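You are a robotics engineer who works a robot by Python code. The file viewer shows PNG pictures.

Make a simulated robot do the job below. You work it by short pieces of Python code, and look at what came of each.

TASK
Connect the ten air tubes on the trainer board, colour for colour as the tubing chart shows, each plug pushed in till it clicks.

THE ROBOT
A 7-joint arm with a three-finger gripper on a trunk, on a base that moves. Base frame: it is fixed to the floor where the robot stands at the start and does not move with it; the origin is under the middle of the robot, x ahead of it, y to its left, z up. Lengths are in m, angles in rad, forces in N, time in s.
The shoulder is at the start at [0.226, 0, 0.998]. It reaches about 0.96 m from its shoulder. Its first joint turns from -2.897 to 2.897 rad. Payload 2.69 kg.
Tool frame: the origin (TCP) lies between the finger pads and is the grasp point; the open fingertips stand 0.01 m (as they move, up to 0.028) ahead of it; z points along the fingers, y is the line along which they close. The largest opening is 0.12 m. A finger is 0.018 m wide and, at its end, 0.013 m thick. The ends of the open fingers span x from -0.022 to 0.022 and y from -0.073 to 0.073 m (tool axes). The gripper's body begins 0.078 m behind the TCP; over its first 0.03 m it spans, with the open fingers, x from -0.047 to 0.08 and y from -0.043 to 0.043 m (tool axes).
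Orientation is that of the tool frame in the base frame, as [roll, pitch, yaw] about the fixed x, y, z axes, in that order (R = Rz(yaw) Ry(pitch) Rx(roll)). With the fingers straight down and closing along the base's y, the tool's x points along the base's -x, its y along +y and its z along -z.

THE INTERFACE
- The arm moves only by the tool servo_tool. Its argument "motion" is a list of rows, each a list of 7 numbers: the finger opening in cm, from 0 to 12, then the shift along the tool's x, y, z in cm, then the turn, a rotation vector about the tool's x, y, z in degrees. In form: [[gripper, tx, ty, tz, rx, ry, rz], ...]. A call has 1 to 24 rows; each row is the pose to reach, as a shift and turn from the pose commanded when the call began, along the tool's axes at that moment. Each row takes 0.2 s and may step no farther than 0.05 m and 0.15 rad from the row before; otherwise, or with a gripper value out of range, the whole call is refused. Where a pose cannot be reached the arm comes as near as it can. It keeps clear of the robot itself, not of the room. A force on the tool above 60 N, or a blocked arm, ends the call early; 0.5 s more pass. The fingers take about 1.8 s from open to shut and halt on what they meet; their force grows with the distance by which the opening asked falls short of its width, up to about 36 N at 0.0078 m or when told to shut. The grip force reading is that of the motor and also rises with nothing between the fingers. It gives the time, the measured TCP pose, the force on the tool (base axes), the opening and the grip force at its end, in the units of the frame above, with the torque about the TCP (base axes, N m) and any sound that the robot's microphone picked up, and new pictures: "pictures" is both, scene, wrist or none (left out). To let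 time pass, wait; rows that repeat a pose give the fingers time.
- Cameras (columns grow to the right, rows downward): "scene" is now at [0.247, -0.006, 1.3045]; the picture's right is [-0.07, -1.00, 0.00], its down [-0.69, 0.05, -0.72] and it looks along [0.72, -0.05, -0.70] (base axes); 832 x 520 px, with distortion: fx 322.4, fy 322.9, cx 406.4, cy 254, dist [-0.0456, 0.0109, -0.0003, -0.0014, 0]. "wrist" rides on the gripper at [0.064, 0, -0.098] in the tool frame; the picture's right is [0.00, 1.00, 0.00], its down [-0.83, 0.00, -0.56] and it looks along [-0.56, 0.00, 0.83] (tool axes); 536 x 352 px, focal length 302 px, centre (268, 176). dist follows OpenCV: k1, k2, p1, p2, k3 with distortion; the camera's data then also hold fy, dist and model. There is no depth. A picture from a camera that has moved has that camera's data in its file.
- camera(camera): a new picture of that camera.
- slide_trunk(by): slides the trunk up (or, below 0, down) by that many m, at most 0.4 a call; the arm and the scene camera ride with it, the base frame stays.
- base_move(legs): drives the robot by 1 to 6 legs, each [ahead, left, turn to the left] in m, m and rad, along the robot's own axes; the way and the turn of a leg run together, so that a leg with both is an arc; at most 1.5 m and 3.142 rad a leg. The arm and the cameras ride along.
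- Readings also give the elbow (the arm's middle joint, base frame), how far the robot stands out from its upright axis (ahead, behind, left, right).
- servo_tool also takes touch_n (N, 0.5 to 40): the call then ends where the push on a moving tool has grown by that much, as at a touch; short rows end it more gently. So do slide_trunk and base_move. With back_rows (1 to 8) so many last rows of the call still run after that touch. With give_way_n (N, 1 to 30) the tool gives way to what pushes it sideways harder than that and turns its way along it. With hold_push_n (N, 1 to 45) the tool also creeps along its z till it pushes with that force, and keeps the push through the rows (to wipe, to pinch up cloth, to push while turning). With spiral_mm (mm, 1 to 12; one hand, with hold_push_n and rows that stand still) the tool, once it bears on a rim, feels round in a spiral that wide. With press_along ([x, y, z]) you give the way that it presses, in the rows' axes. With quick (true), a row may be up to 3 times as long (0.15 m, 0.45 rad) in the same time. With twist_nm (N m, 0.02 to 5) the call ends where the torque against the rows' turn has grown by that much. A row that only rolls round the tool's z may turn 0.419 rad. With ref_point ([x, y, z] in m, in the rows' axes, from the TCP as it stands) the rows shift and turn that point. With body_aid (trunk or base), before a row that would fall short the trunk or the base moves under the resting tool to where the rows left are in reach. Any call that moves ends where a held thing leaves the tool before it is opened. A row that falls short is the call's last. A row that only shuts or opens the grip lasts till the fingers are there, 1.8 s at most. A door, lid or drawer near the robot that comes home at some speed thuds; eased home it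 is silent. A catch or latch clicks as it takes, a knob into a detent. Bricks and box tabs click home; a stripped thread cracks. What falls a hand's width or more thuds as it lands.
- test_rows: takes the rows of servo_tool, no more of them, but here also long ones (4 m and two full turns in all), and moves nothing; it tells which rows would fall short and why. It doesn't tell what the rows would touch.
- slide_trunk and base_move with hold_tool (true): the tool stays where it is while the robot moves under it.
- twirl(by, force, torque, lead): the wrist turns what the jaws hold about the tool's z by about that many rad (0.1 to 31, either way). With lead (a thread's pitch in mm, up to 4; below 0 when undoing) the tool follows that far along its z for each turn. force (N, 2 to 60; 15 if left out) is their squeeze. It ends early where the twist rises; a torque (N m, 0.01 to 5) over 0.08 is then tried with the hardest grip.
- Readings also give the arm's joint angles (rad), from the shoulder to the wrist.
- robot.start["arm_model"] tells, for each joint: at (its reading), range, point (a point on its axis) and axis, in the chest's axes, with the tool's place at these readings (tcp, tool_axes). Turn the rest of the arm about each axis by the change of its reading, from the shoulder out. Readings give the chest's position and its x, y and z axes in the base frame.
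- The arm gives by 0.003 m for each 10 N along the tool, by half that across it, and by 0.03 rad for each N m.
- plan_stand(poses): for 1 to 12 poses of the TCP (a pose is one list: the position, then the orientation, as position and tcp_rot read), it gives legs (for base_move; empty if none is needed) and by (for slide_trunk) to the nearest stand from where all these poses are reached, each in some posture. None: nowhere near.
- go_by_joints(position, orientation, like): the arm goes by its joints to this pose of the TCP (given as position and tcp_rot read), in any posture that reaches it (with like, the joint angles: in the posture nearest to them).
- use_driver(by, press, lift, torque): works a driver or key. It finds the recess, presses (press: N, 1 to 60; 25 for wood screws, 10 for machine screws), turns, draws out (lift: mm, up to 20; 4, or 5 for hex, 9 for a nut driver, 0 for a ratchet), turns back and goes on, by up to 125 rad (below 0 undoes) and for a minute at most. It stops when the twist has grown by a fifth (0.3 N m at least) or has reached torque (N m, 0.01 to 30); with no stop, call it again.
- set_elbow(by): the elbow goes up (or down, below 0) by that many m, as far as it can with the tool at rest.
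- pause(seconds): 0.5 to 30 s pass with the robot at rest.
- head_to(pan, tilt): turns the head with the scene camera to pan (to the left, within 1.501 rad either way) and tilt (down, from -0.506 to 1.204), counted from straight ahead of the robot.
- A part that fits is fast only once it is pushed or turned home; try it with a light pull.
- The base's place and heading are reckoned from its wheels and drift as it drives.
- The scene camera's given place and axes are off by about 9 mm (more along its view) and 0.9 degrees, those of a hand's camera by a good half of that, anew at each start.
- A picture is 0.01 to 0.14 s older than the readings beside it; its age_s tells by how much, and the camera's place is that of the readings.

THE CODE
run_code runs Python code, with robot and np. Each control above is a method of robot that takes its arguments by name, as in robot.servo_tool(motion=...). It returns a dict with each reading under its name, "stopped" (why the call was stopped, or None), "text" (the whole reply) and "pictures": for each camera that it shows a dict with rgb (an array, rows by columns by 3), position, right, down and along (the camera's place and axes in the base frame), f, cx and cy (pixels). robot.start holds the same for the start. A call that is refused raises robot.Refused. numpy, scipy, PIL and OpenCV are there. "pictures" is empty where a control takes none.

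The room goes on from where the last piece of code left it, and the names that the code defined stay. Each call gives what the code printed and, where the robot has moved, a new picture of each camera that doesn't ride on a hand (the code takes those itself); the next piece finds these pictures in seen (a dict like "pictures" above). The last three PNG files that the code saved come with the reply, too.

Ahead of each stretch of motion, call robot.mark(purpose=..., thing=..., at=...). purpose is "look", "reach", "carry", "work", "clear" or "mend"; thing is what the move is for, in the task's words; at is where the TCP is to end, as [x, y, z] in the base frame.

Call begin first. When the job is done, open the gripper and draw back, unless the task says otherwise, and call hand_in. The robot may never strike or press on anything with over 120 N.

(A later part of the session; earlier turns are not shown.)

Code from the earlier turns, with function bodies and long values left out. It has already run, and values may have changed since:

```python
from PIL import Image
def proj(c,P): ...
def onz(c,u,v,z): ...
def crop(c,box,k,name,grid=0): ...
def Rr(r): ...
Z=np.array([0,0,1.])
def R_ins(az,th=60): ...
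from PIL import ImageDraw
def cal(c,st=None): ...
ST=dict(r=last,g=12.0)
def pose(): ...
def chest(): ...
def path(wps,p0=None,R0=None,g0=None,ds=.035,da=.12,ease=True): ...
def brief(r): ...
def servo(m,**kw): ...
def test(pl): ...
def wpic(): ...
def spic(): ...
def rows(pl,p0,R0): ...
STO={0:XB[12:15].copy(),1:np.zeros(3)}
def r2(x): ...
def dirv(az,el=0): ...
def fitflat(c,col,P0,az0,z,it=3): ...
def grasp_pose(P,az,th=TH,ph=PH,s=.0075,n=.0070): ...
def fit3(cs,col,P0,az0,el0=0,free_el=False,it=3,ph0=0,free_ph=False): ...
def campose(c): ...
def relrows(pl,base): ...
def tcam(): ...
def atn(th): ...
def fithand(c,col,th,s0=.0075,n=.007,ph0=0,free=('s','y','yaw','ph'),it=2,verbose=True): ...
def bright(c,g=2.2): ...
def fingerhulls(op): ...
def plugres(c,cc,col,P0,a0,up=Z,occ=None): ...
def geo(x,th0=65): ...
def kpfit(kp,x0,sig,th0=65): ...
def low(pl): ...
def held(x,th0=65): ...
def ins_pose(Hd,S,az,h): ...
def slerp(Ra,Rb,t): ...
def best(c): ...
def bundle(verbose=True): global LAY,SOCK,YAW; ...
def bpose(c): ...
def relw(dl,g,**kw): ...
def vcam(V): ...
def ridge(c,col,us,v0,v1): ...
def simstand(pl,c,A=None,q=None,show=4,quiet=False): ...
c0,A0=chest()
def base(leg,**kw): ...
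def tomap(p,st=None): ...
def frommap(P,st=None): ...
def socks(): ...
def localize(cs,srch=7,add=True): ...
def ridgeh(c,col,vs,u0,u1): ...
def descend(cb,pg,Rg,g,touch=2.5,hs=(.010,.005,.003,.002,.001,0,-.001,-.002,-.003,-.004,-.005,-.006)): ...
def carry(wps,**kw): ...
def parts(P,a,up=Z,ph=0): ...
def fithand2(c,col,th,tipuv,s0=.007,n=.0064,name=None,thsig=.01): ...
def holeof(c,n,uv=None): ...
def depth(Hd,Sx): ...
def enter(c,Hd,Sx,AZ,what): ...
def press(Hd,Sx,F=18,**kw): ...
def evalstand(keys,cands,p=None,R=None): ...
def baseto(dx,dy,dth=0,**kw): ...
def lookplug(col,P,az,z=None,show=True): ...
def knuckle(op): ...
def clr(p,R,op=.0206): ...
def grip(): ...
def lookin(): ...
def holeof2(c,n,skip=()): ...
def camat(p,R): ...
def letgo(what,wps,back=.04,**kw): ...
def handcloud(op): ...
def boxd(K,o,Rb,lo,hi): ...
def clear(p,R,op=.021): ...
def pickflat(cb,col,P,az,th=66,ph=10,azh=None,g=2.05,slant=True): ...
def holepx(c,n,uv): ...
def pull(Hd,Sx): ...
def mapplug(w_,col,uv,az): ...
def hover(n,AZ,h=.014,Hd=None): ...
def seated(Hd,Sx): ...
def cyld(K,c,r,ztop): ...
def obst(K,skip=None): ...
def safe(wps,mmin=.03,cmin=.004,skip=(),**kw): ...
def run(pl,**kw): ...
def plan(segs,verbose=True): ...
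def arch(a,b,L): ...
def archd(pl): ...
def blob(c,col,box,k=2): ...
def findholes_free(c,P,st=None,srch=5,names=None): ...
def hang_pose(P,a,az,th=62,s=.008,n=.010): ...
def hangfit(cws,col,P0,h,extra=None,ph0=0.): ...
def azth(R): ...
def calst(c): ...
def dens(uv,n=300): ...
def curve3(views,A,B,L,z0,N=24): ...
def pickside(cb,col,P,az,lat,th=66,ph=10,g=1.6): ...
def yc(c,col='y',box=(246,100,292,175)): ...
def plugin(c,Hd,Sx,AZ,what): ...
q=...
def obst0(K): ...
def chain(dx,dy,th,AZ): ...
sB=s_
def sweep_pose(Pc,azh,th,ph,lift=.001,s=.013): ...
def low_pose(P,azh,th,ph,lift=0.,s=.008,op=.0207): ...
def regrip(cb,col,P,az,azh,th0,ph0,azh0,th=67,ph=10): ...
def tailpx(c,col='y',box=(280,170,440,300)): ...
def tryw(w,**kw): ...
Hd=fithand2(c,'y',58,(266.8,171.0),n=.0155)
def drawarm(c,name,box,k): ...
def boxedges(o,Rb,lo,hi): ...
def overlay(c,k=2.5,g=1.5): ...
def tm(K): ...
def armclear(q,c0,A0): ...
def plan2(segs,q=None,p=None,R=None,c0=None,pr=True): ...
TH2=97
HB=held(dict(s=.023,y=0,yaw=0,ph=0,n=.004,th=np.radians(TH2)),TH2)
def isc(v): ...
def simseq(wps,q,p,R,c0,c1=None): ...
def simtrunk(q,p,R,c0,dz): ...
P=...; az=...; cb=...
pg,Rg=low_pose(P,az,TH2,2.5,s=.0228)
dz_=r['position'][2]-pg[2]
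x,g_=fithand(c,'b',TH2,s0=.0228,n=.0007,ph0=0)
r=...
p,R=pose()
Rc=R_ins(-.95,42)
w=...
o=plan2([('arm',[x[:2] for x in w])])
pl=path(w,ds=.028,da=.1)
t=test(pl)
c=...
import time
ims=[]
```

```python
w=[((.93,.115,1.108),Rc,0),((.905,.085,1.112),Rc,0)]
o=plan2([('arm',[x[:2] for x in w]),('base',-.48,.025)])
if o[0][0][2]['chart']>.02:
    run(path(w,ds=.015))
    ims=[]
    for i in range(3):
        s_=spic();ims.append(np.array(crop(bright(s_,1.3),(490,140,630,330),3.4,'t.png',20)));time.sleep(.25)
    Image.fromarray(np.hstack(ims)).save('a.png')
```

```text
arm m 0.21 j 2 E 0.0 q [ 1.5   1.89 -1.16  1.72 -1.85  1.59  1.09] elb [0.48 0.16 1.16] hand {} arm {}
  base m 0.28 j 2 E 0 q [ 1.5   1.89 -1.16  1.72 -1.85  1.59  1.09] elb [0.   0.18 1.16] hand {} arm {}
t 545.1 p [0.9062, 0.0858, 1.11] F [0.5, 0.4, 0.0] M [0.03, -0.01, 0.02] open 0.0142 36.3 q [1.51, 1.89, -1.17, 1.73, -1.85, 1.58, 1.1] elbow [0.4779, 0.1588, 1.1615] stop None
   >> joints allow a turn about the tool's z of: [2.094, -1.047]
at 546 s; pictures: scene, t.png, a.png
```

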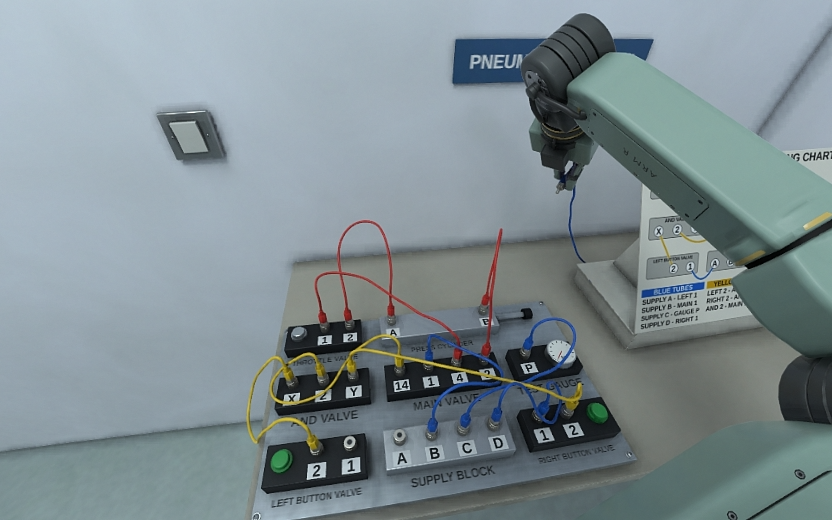

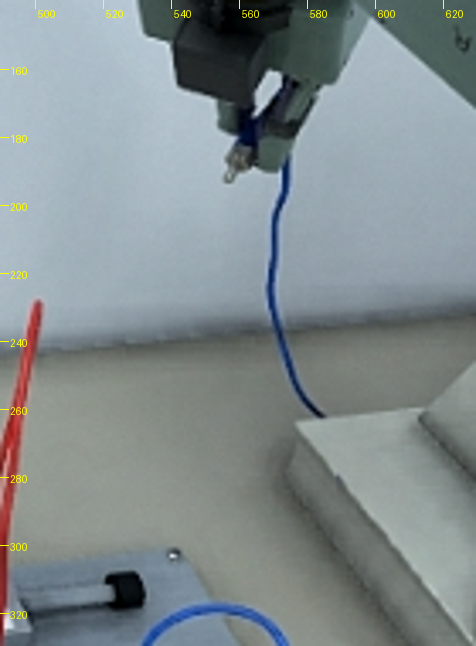

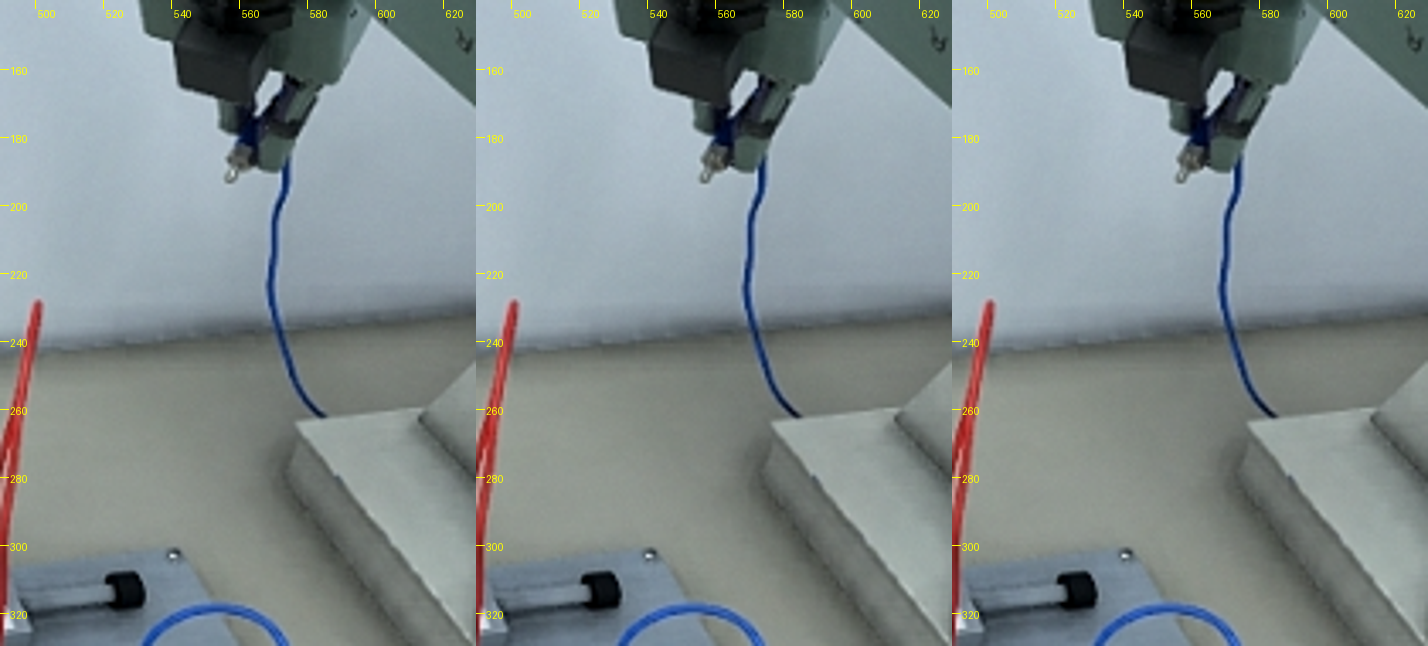

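```python
c=wpic();crop(bright(c,1.3),(0,0,536,352),2.5,'a.png',20)
```

```text
at 546 s; pictures: a.png
```

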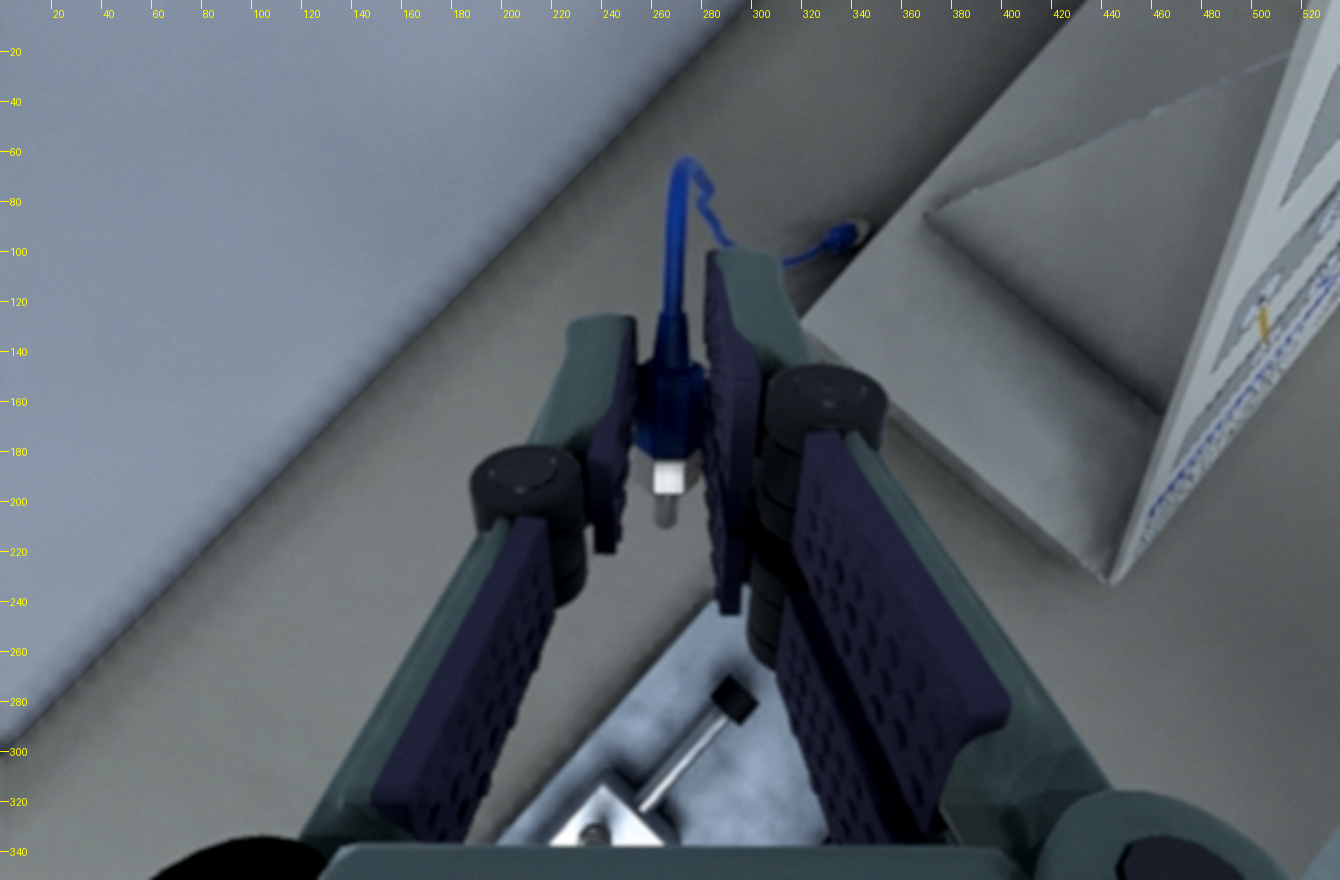

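```python
print(onz(cal(best(c)),331,96,.826),onz(cal(best(c)),347,89,.823))
w=[((.915,.19,1.113),Rc,0)]
o=plan2([('arm',[x[:2] for x in w])])
run(path(w,ds=.014))
c=wpic();s_=spic();crop(bright(c,1.3),(0,0,536,352),2.5,'a.png',20);crop(bright(s_,1.3),(460,140,630,330),5,'b.png',20)
```

```text
[ 0.9226 -0.091   0.826 ] [ 0.9103 -0.1146  0.823 ]
  arm m 0.21 j 2 E 0.0 q [ 1.41  1.96 -1.15  1.87 -1.79  1.7   1.33] elb [0.51 0.17 1.18] hand {} arm {}
t 548.0 p [0.9141, 0.1905, 1.1128] F [0.5, 0.4, 0.4] M [0.0, 0.04, -0.03] open 0.0142 36.1 q [1.41, 1.96, -1.15, 1.87, -1.79, 1.69, 1.33] elbow [0.5105, 0.1732, 1.1838] stop None
   >> joints allow a turn about the tool's z of: [1.745, -0.349]
at 548 s; pictures: scene, a.png, b.png
```

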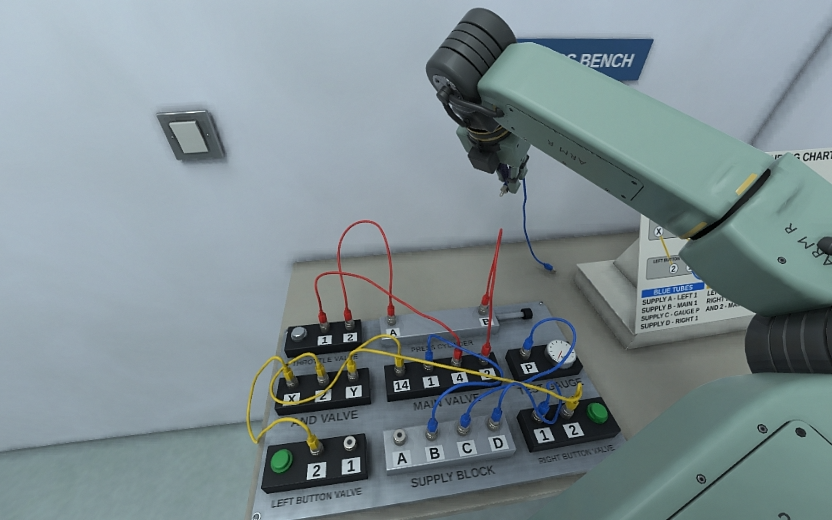

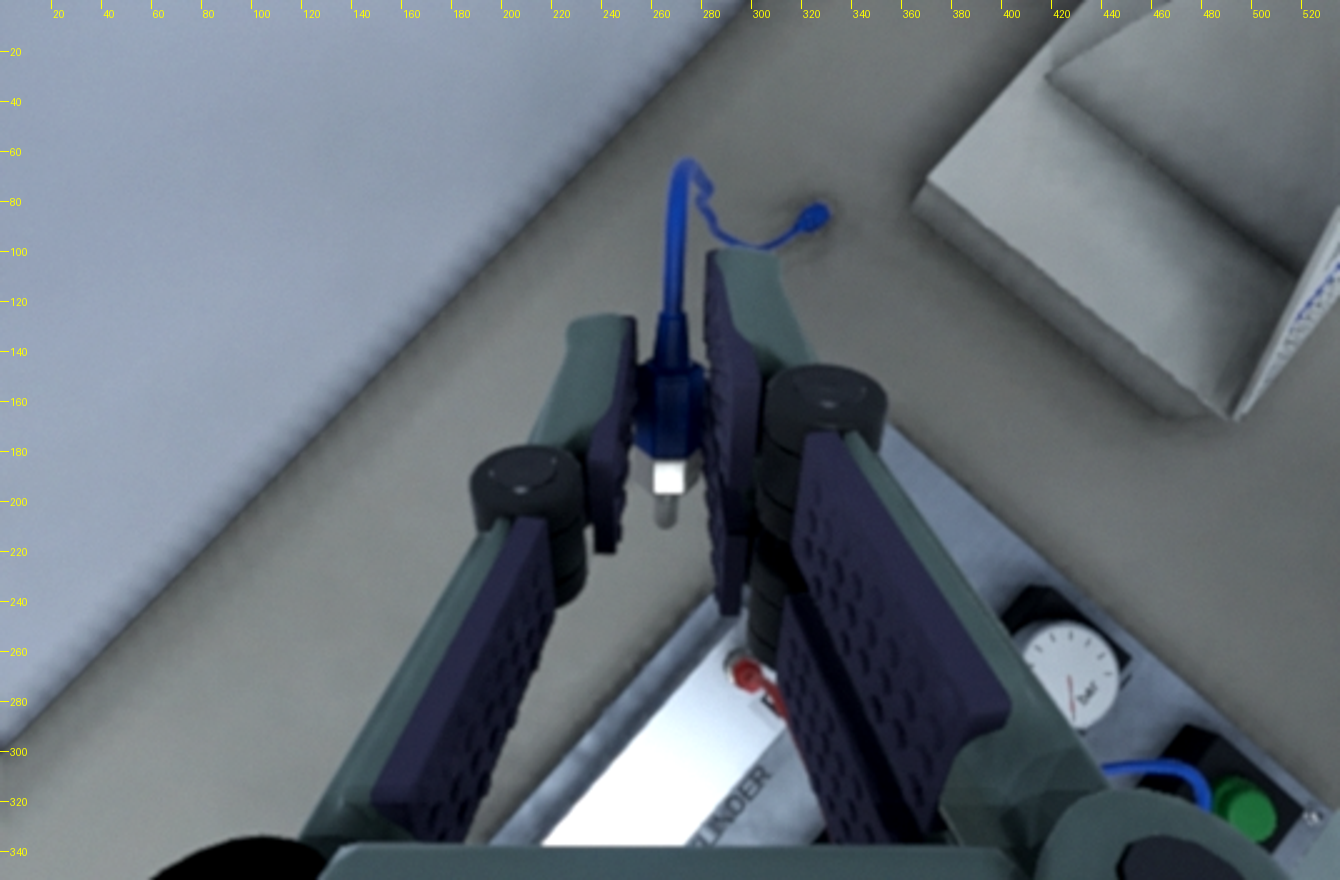

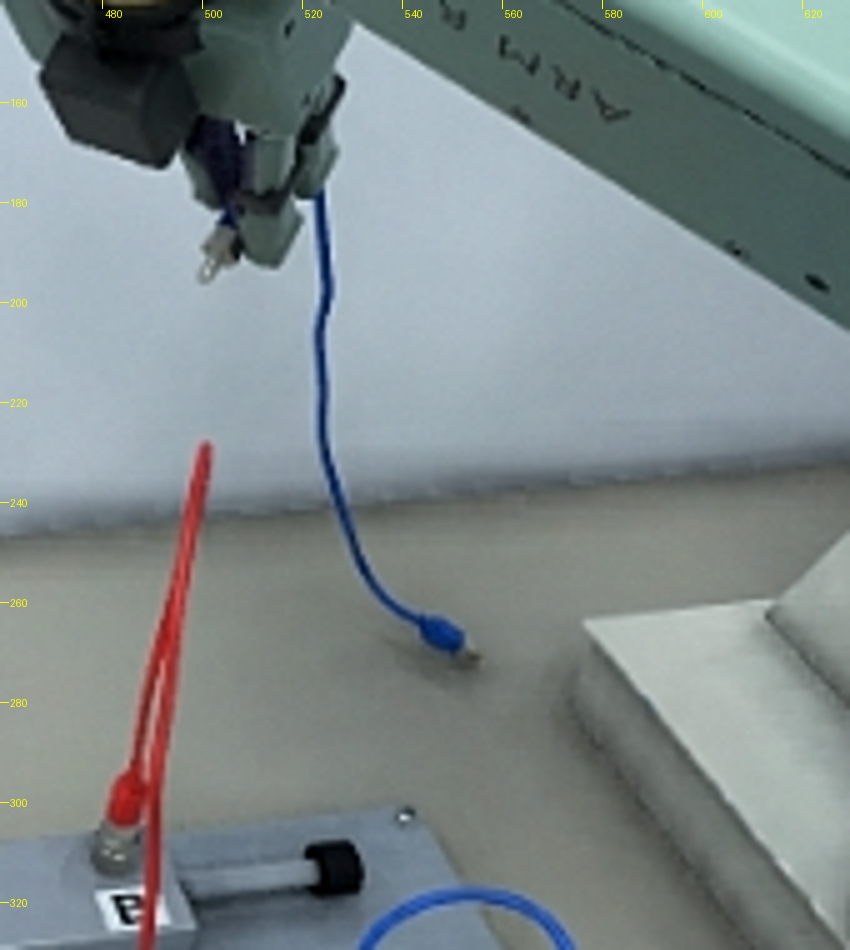

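```python
w=[((.90,.125,1.125),Rc,0),((.875,.098,1.135),Rc,0)]
o=plan2([('arm',[x[:2] for x in w]),('base',-.48,.022)])
run(path(w,ds=.022))
r=baseto(-.48,.022)
ims=[]
for i in range(3):
    s_=spic();ims.append(np.array(crop(bright(s_,1.3),(480,140,680,400),2.5,'t.png',20)));time.sleep(.25)
Image.fromarray(np.hstack(ims)).save('a.png')
```

```text
arm m 0.21 j 2 E 0.0 q [ 1.57  1.91 -1.09  1.78 -1.79  1.64  1.09] elb [0.46 0.16 1.17] hand {} arm {}
  base m 0.25 j 2 E 0 q [ 1.57  1.91 -1.09  1.78 -1.79  1.64  1.09] elb [-0.02  0.18  1.17] hand {} arm {}
t 549.9 p [0.8758, 0.0988, 1.1358] F [-0.2, 0.6, -0.5] M [0.01, 0.01, 0.01] open 0.0142 35.9 q [1.57, 1.92, -1.1, 1.77, -1.79, 1.63, 1.1] elbow [0.4576, 0.1605, 1.1659] stop None
   >> joints allow a turn about the tool's z of: [2.094, -0.698]
t 553.0 p [0.3927, 0.1167, 1.1363] F [0.9, -0.5, -0.6] M [0.01, 0.03, -0.01] open 0.0142 35.8 q [1.57, 1.92, -1.1, 1.77, -1.79, 1.63, 1.1] elbow [-0.0227, 0.1828, 1.1688] stop None
[-0.2519, 0.5333, -0.087] [-0.1273, 0.5231, 1.0307]
at 554 s; pictures: scene, t.png, a.png
```

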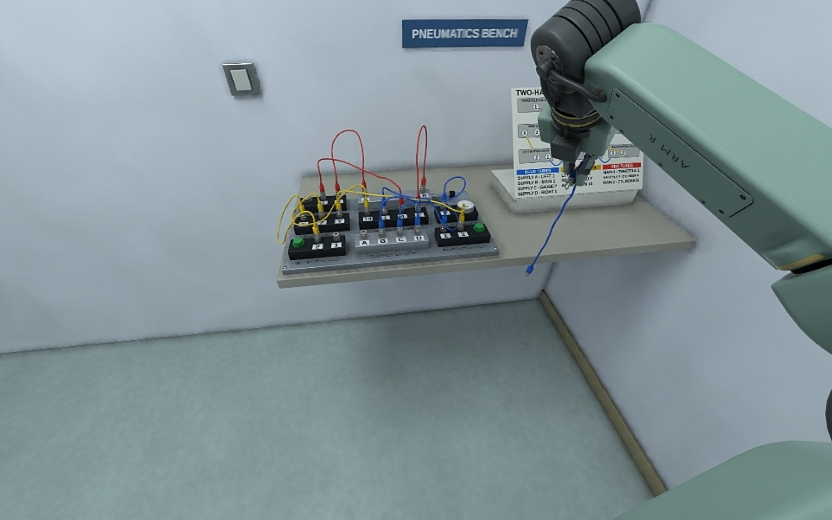

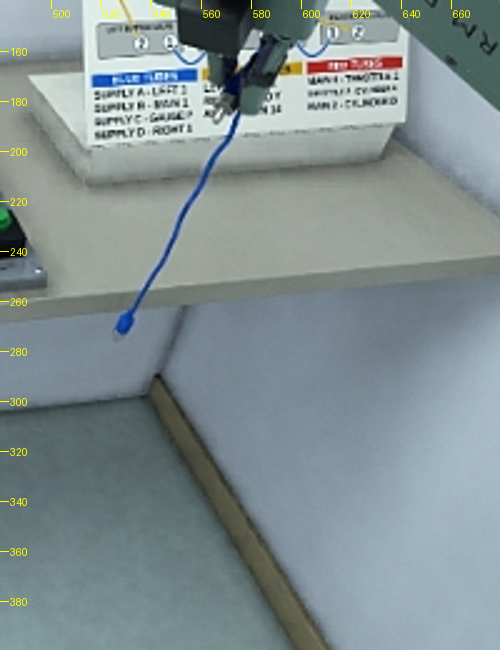

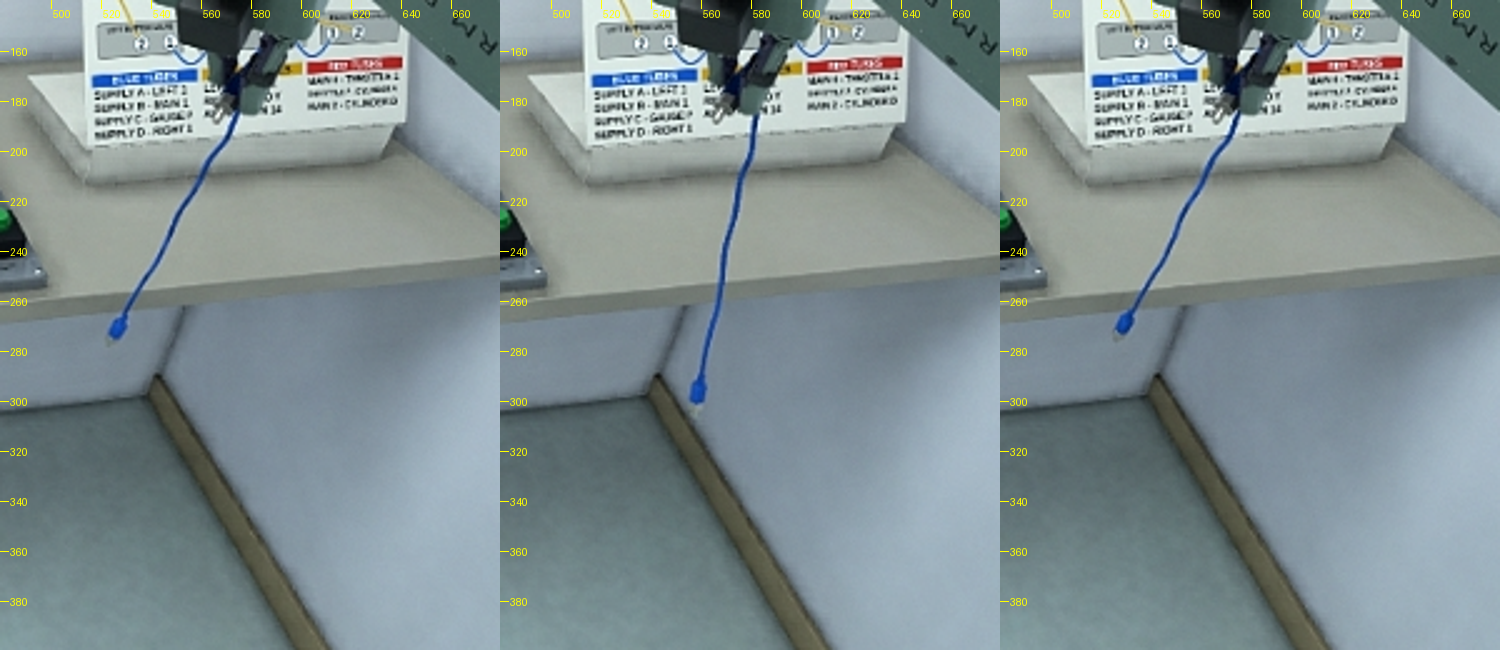

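```python
L=localize([s_])
c=wpic();crop(bright(c,1.6),(238,120,298,225),10,'b.png',10)
Hd=fithand2(c,'b',TH2,(266.2,211),s0=.022,n=.0002,name='c.png');print(Hd['tip'],Hd['a'])
p,R=pose();q=np.array(ST['r']['joint angles']);c0=chest()[0];ST['skip']=['A']
for bz in(-.25,-.29):
 for AZ_ in(.15,.28):
    pa,Ra=ins_pose(Hd,socks()['A'],AZ_,.014);Rm2=R_ins(.1,58)
    m1,q2,p2_,R2_=simseq([((.42,.31,1.10),slerp(R,Rm2,.55)),((.46,.47,1.0),Rm2)],q,p,R,c0)
    m2,q2=simtrunk(q2,p2_,R2_,c0,bz);c2=c0+Z*bz
    m3,q3,p3,R3=simseq([((.54,.475,.985),slerp(Rm2,Ra,.6)),((.605,.44,.955),Ra),(pa,Ra),(pa-Z*.026,Ra)],q2,p2_,R2_,c2)
    print(bz,AZ_,m1,m2,m3,q3.round(2),pa,{k:v for k,v in clear(pa-Z*.026,Ra,.023).items() if v<.03})
```

```text
code40:18: RuntimeWarning: Mean of empty slice.
  print('stand',k,f.x,'n',[list(o) for cb,o in L],'rms',np.sqrt((f.fun[:-3]**2).mean()).round(2),'max',np.abs(f.fun[:-3]).max().round(1))
numpy/_core/_methods.py:144: RuntimeWarning: invalid value encountered in scalar divide
  ret = ret.dtype.type(ret / rcount)
Traceback (most recent call last):
  File "code237", line 1, in <module>
    L=localize([s_])
  File "code40", line 18, in localize
    print('stand',k,f.x,'n',[list(o) for cb,o in L],'rms',np.sqrt((f.fun[:-3]**2).mean()).round(2),'max',np.abs(f.fun[:-3]).max().round(1))
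                                                                                                         ~~~~~~~~~~~~~~~~~~~~~~^^
ValueError: zero-size array to reduction operation maximum which has no identity
at 554 s; pictures: none, as the robot has not moved
```

```python
s_=spic();cs=cal(s_);box=(270,180,500,290);k=6.5
im=crop(bright(s_,1.3),box,k,'a.png',10);d=ImageDraw.Draw(im)
for n_,S_ in socks().items():
    u,v=(proj(cs,S_)[0]-box[:2]+.5)*k;d.ellipse([u-3,v-3,u+3,v+3],outline=(255,0,255))
im.save('a.png')
c=wpic();crop(bright(c,1.6),(238,120,298,225),10,'b.png',10)
Hd=fithand2(c,'b',TH2,(266.2,211),s0=.022,n=.0002,name='c.png');print(Hd['tip'],Hd['a'])
p,R=pose();q=np.array(ST['r']['joint angles']);c0=chest()[0];ST['skip']=['A']
for bz in(-.25,-.29):
 for AZ_ in(.15,.28):
    pa,Ra=ins_pose(Hd,socks()['A'],AZ_,.014);Rm2=R_ins(.1,58)
    m1,q2,p2_,R2_=simseq([((.42,.31,1.10),slerp(R,Rm2,.55)),((.46,.47,1.0),Rm2)],q,p,R,c0)
    m2,q2=simtrunk(q2,p2_,R2_,c0,bz);c2=c0+Z*bz
    m3,q3,p3,R3=simseq([((.54,.475,.985),slerp(Rm2,Ra,.6)),((.605,.44,.955),Ra),(pa,Ra),(pa-Z*.026,Ra)],q2,p2_,R2_,c2)
    print(bz,AZ_,m1,m2,m3,q3.round(2),pa,{k:v for k,v in clear(pa-Z*.026,Ra,.023).items() if v<.03})
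```

```text
{'s': 22.43, 'y': 0.21, 'yaw': -0.95, 'ph': 1.43, 'n': 0.2, 'th': 96.3} tipres [-0.1  0.1]
[-0.037  -0.0004  0.021 ] [-0.9938 -0.0165 -0.1096]
-0.25 0.15 (0.12, 4, 0.0) (0.15, 0.0) (0.14, 5, 0.0) [ 1.04  1.27 -1.09  1.98 -2.72  0.71  0.81] [0.6336 0.4352 0.926 ] {'plate': 0.0205, 'blocks': 0.012, 'sock': 0.0105, 'plugs': 0.0111, 'table': 0.0266}
-0.25 0.28 (0.12, 4, 0.0) (0.15, 0.0) (0.29, 2, 0.0) [ 1.06  1.25 -1.06  1.92 -2.44  0.57  0.57] [0.6343 0.432  0.926 ] {'plate': 0.0153, 'blocks': 0.0113, 'sock': 0.008, 'plugs': 0.0089, 'table': 0.0261}
-0.29 0.15 (0.12, 4, 0.0) (0.16, 0.0) (0.22, 2, 0.0) [ 1.02  1.36 -1.04  1.94 -2.64  0.74  0.81] [0.6336 0.4352 0.926 ] {'plate': 0.0205, 'blocks': 0.012, 'sock': 0.0105, 'plugs': 0.0111, 'table': 0.0266}
-0.29 0.28 (0.12, 4, 0.0) (0.16, 0.0) (0.23, 2, 0.0) [ 1.03  1.33 -1.01  1.88 -2.37  0.61  0.56] [0.6343 0.432  0.926 ] {'plate': 0.0153, 'blocks': 0.0113, 'sock': 0.008, 'plugs': 0.0089, 'table': 0.0261}
at 560 s; pictures: a.png, b.png, c.png
```

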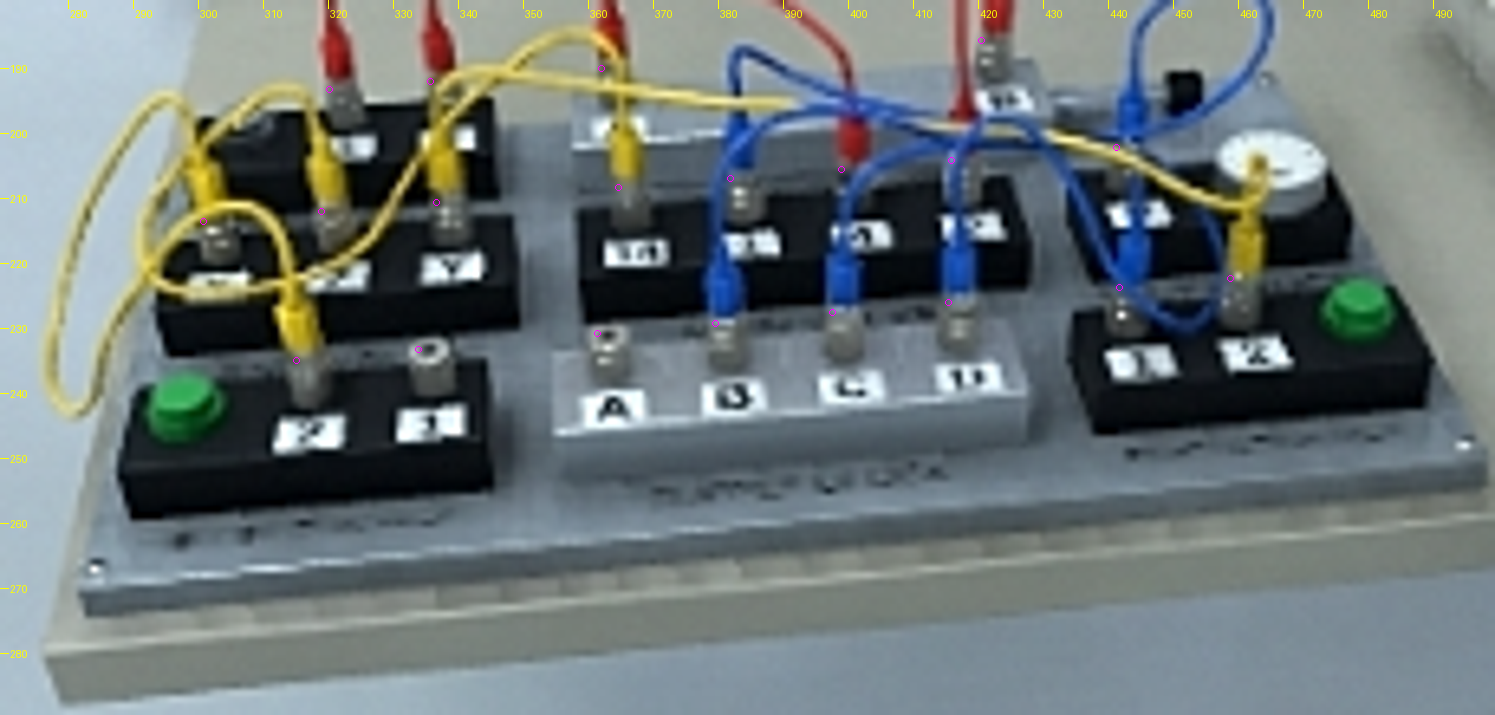

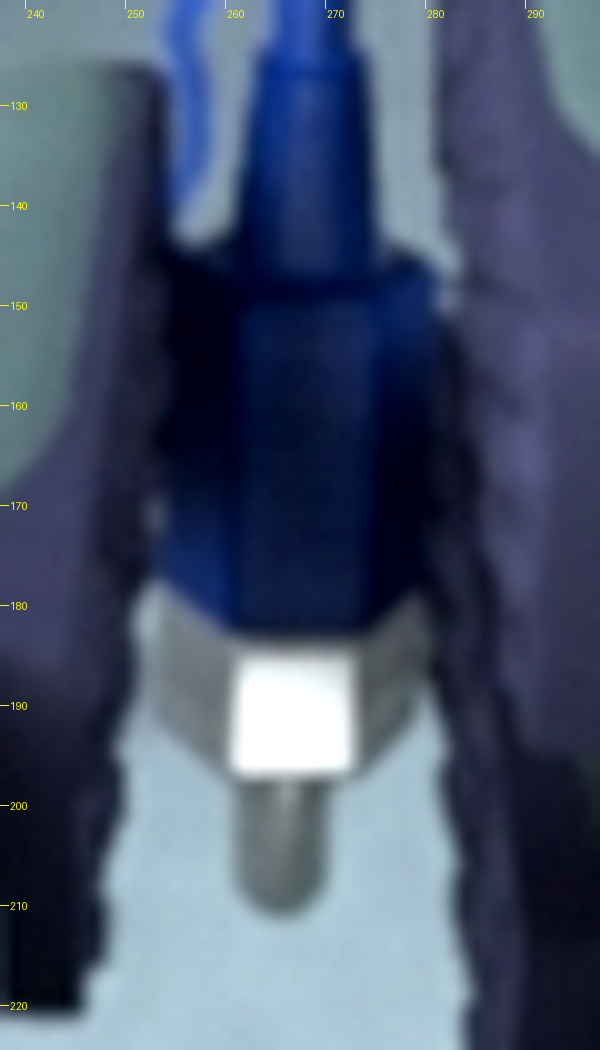

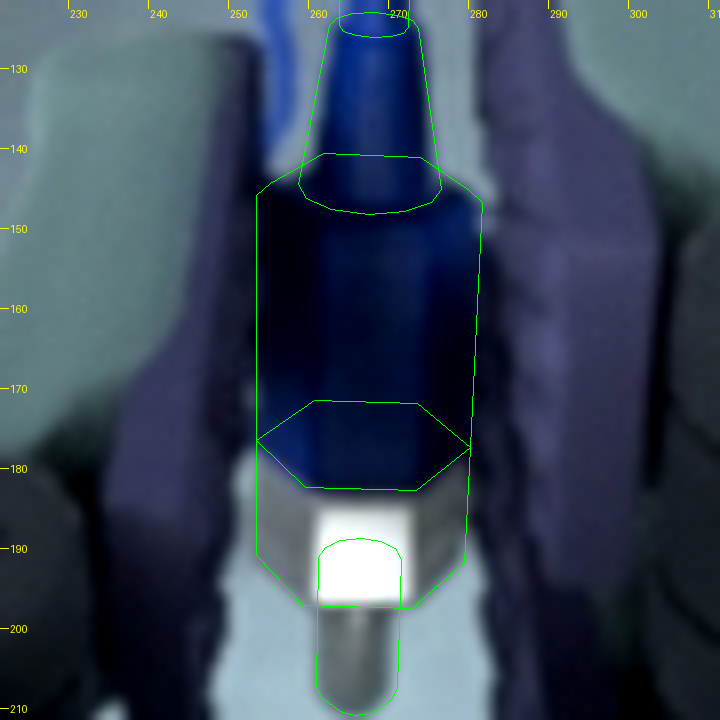

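```python
STO[ST['stand']]=STO[ST['stand']]+[0,.0035,0]
def toolov(c,box,k):
    r=c['r'];p_,R_=np.array(r['position']),Rr(r);cc=cal(c);im=crop(bright(c,1.5),box,k,'t.png',10);d=ImageDraw.Draw(im)
    for lo,hi,col in[([-.047,-.043,-.135],[.03,.043,-.078],(0,255,0)),([-.08,-.022,-.16],[-.04,.022,-.11],(255,0,255))]:
        for a_,b_ in boxedges(p_,R_,lo,hi): d.line([tuple(w) for w in (proj(cc,[a_,b_])-box[:2]+.5)*k],fill=col)
    return im
toolov(sB,(300,90,440,220),7).save('a.png');toolov(s_,(520,70,640,200),7).save('b.png')
```

```text
at 560 s; pictures: a.png, t.png, b.png
```

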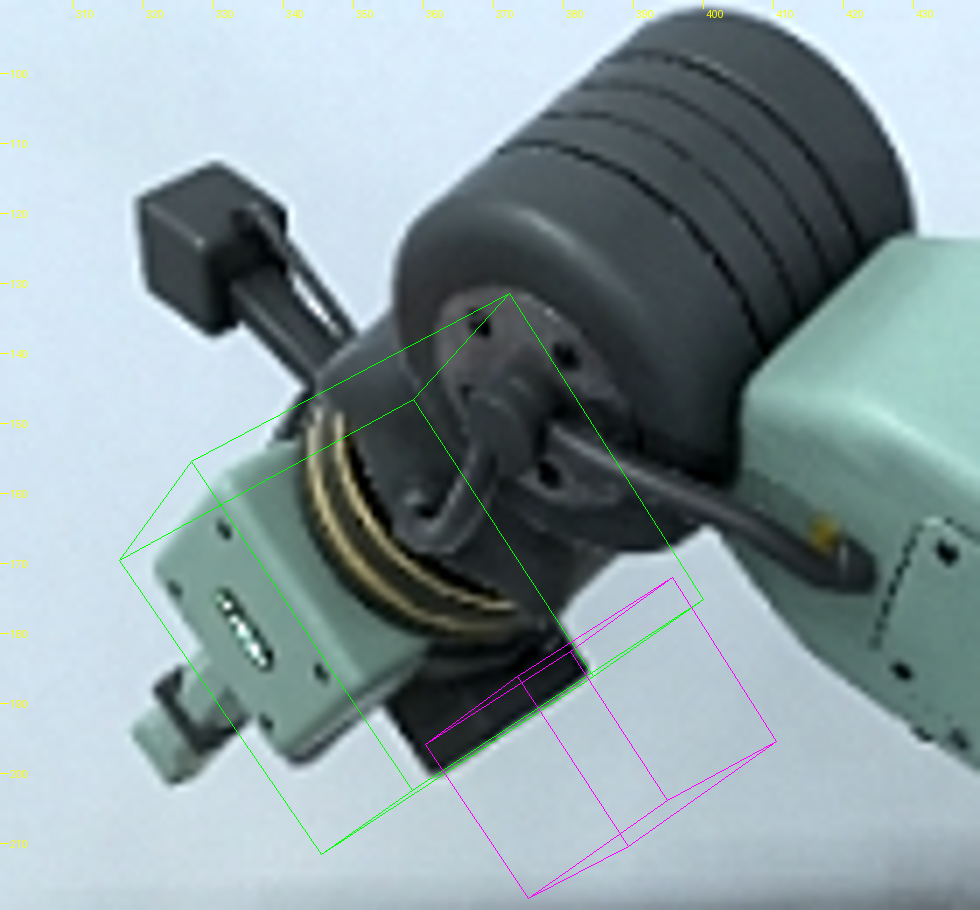

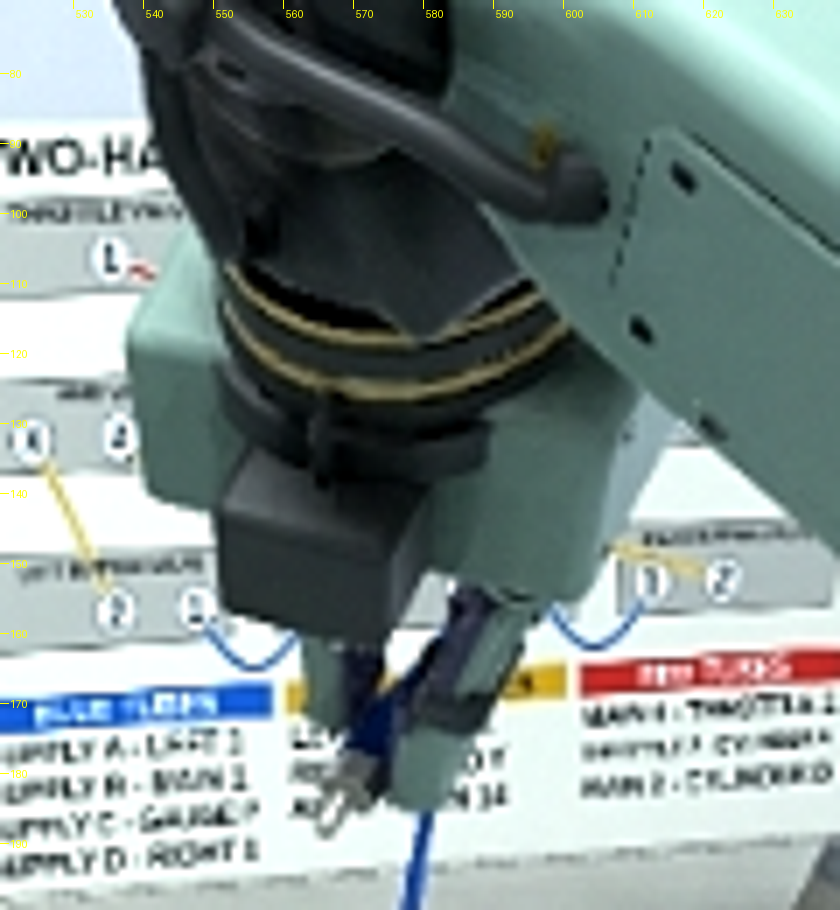

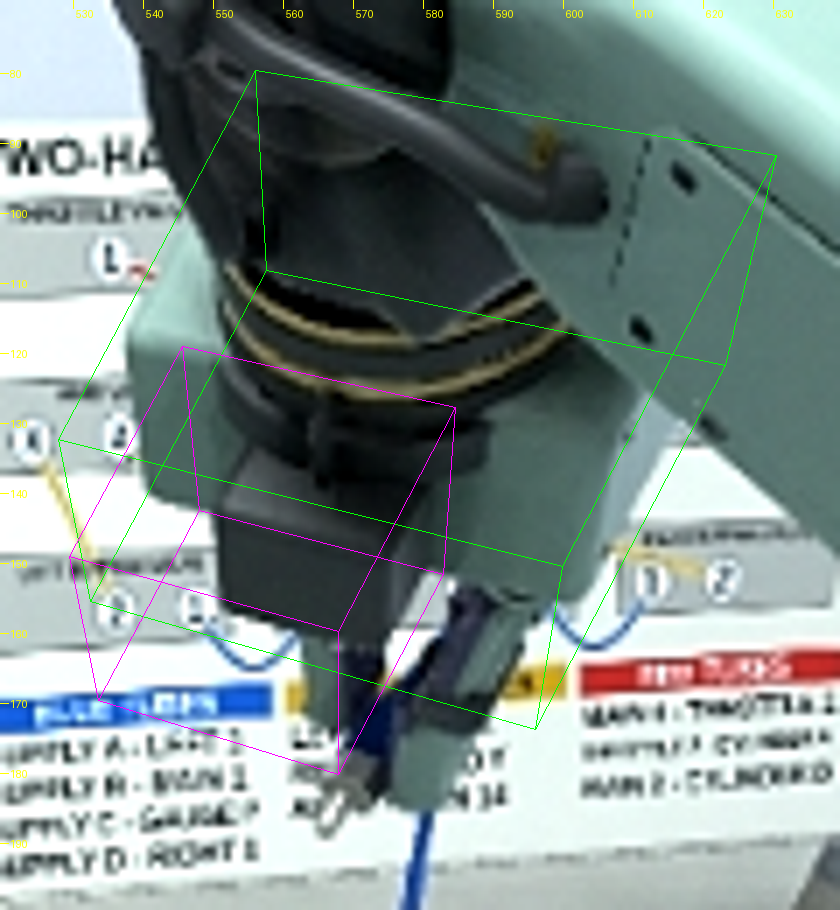

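```python
AZ=.2;Rm2=R_ins(.1,58);pa,Ra=ins_pose(Hd,socks()['A'],AZ,.016)
pl=safe([((.415,.31,1.10),slerp(R,Rm2,.55),0),((.455,.475,1.0),Rm2,0)],ds=.028,da=.1);t=test(pl)
robot.mark(purpose='carry',thing='last blue tube, to SUPPLY A',at=pa.tolist())
if 'every row is in reach' in t['text']:
    run(pl)
    r=robot.slide_trunk(by=-.28,hold_tool=True);ST['r']=r;brief(r);print(r['chest position'],r['trunk travel left (down, up)'])
    c=wpic();crop(bright(c,1.2),(0,0,536,352),2.5,'a.png',20)
```

```text
rows 17 margin 0.1 err 0.0 elb [-0.04  0.16  1.05] [0.06 0.18 1.17] q [ 1.34  1.59 -1.24  2.47 -2.15  1.19  1.06] 
   hand {} arm {}
every row is in reach
t 567.3 p [0.4553, 0.4754, 0.9988] F [-0.5, 1.0, 0.0] M [0.03, 0.0, -0.03] open 0.0142 35.9 q [1.35, 1.61, -1.25, 2.46, -2.15, 1.17, 1.07] elbow [0.0536, 0.1621, 1.0563] stop None
   >> joints allow a turn about the tool's z of: [2.793, -1.222]
t 572.1 p [0.4566, 0.4748, 0.9992] F [0.2, -0.5, -0.6] M [-0.01, 0.04, 0.05] open 0.0142 35.9 q [1.23, 2.0, -0.74, 1.91, -1.53, 1.38, 0.77] elbow [0.0759, 0.2135, 0.9241] stop None
[-0.1275, 0.5232, 0.7519] [-0.328, 0.285]
at 572 s; pictures: scene, a.png
```

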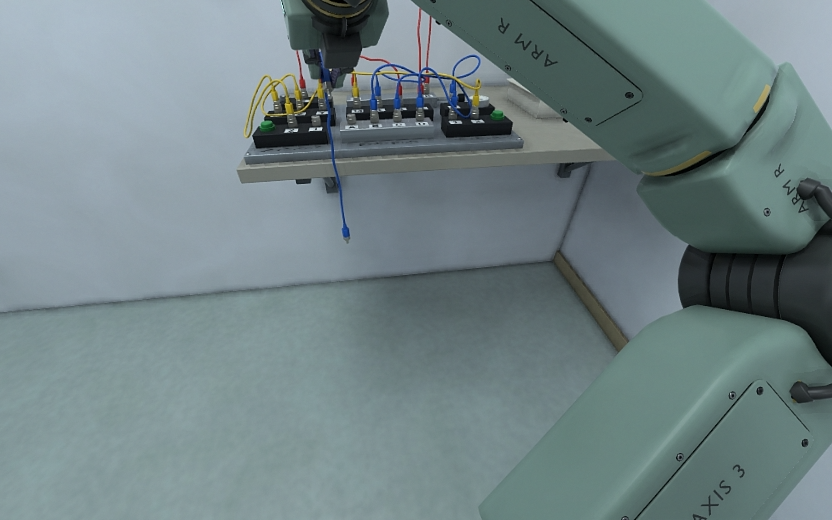

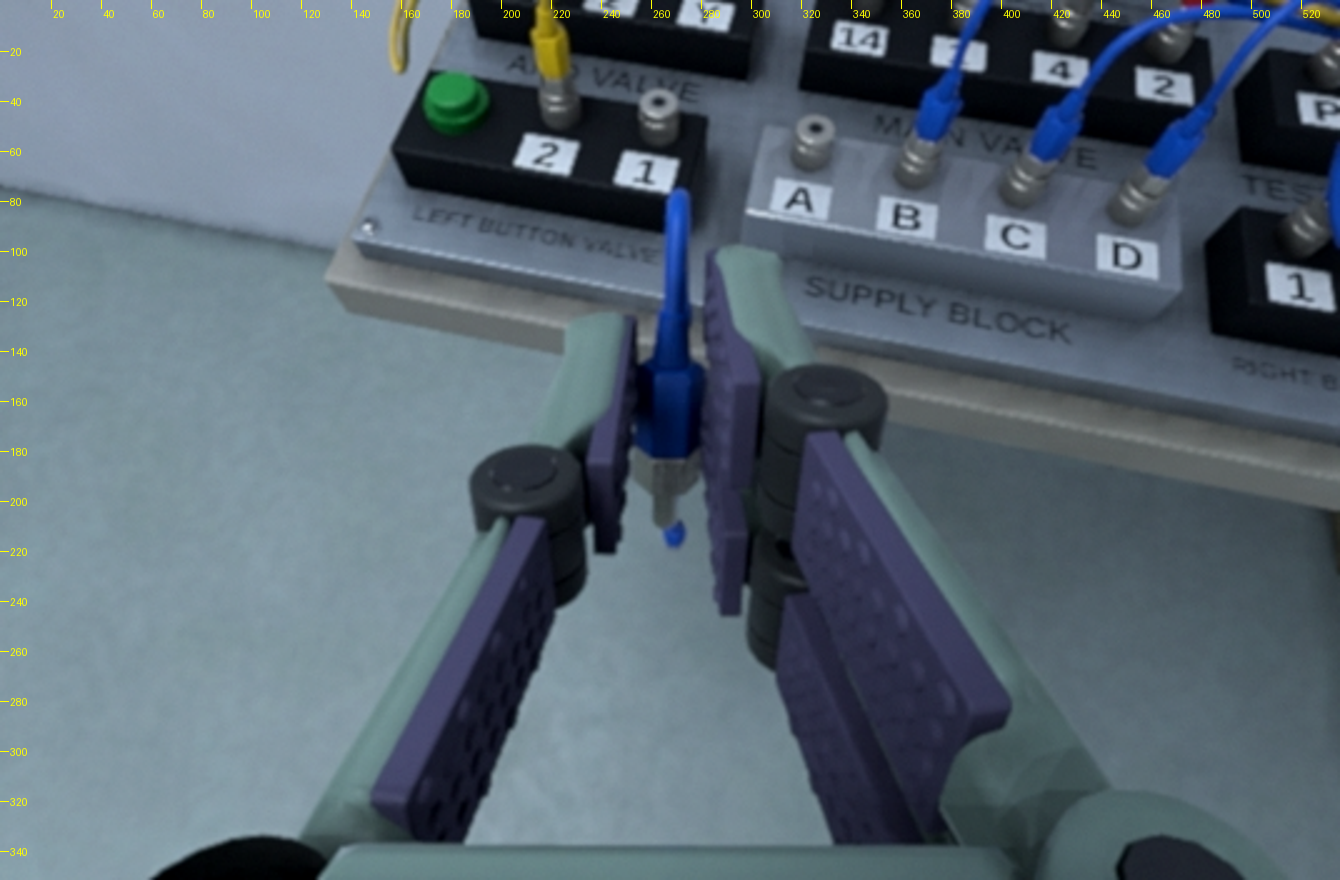

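```python
L=localize([c]);pa,Ra=ins_pose(Hd,socks()['A'],AZ,.016)
w=[((.505,.505,.995),R_ins(.3,71),0),((.56,.495,.98),R_ins(.32,87),0),((.608,.447,.953),slerp(R_ins(.32,90),Ra,.85),0),(pa,Ra,0)]
pl=safe(w,skip=['A'],ds=.022,da=.09);t=test(pl)
if 'every row is in reach' in t['text']:
    run(pl);c=wpic();crop(c,(0,0,536,352),2.5,'a.png',20);crop(bright(c,1.5),(238,150,298,265),10,'b.png',10)
```

```text
stand 15 [-0.0023  0.0132  0.0132] n [['L1', 'A']] rms 0.14 max 0.2
rows 14 margin 0.2 err 0.0 elb [0.08 0.2  0.69] [0.16 0.21 0.91] q [ 1.    1.35 -0.98  1.9  -2.49  0.71  0.67] 
   hand {'blocks': 0.0394, 'sock': 0.0326, 'plugs': 0.0158} arm {}
every row is in reach
t 575.4 p [0.6324, 0.4293, 0.9271] F [-0.1, 0.3, 0.2] M [-0.01, 0.02, 0.02] open 0.0142 35.5 q [1.02, 1.39, -1.01, 1.9, -2.5, 0.7, 0.72] elbow [0.1574, 0.207, 0.7026] stop None
   >> joints allow a turn about the tool's z of: [3.665, -4.538]
at 575 s; pictures: scene, a.png, b.png
```

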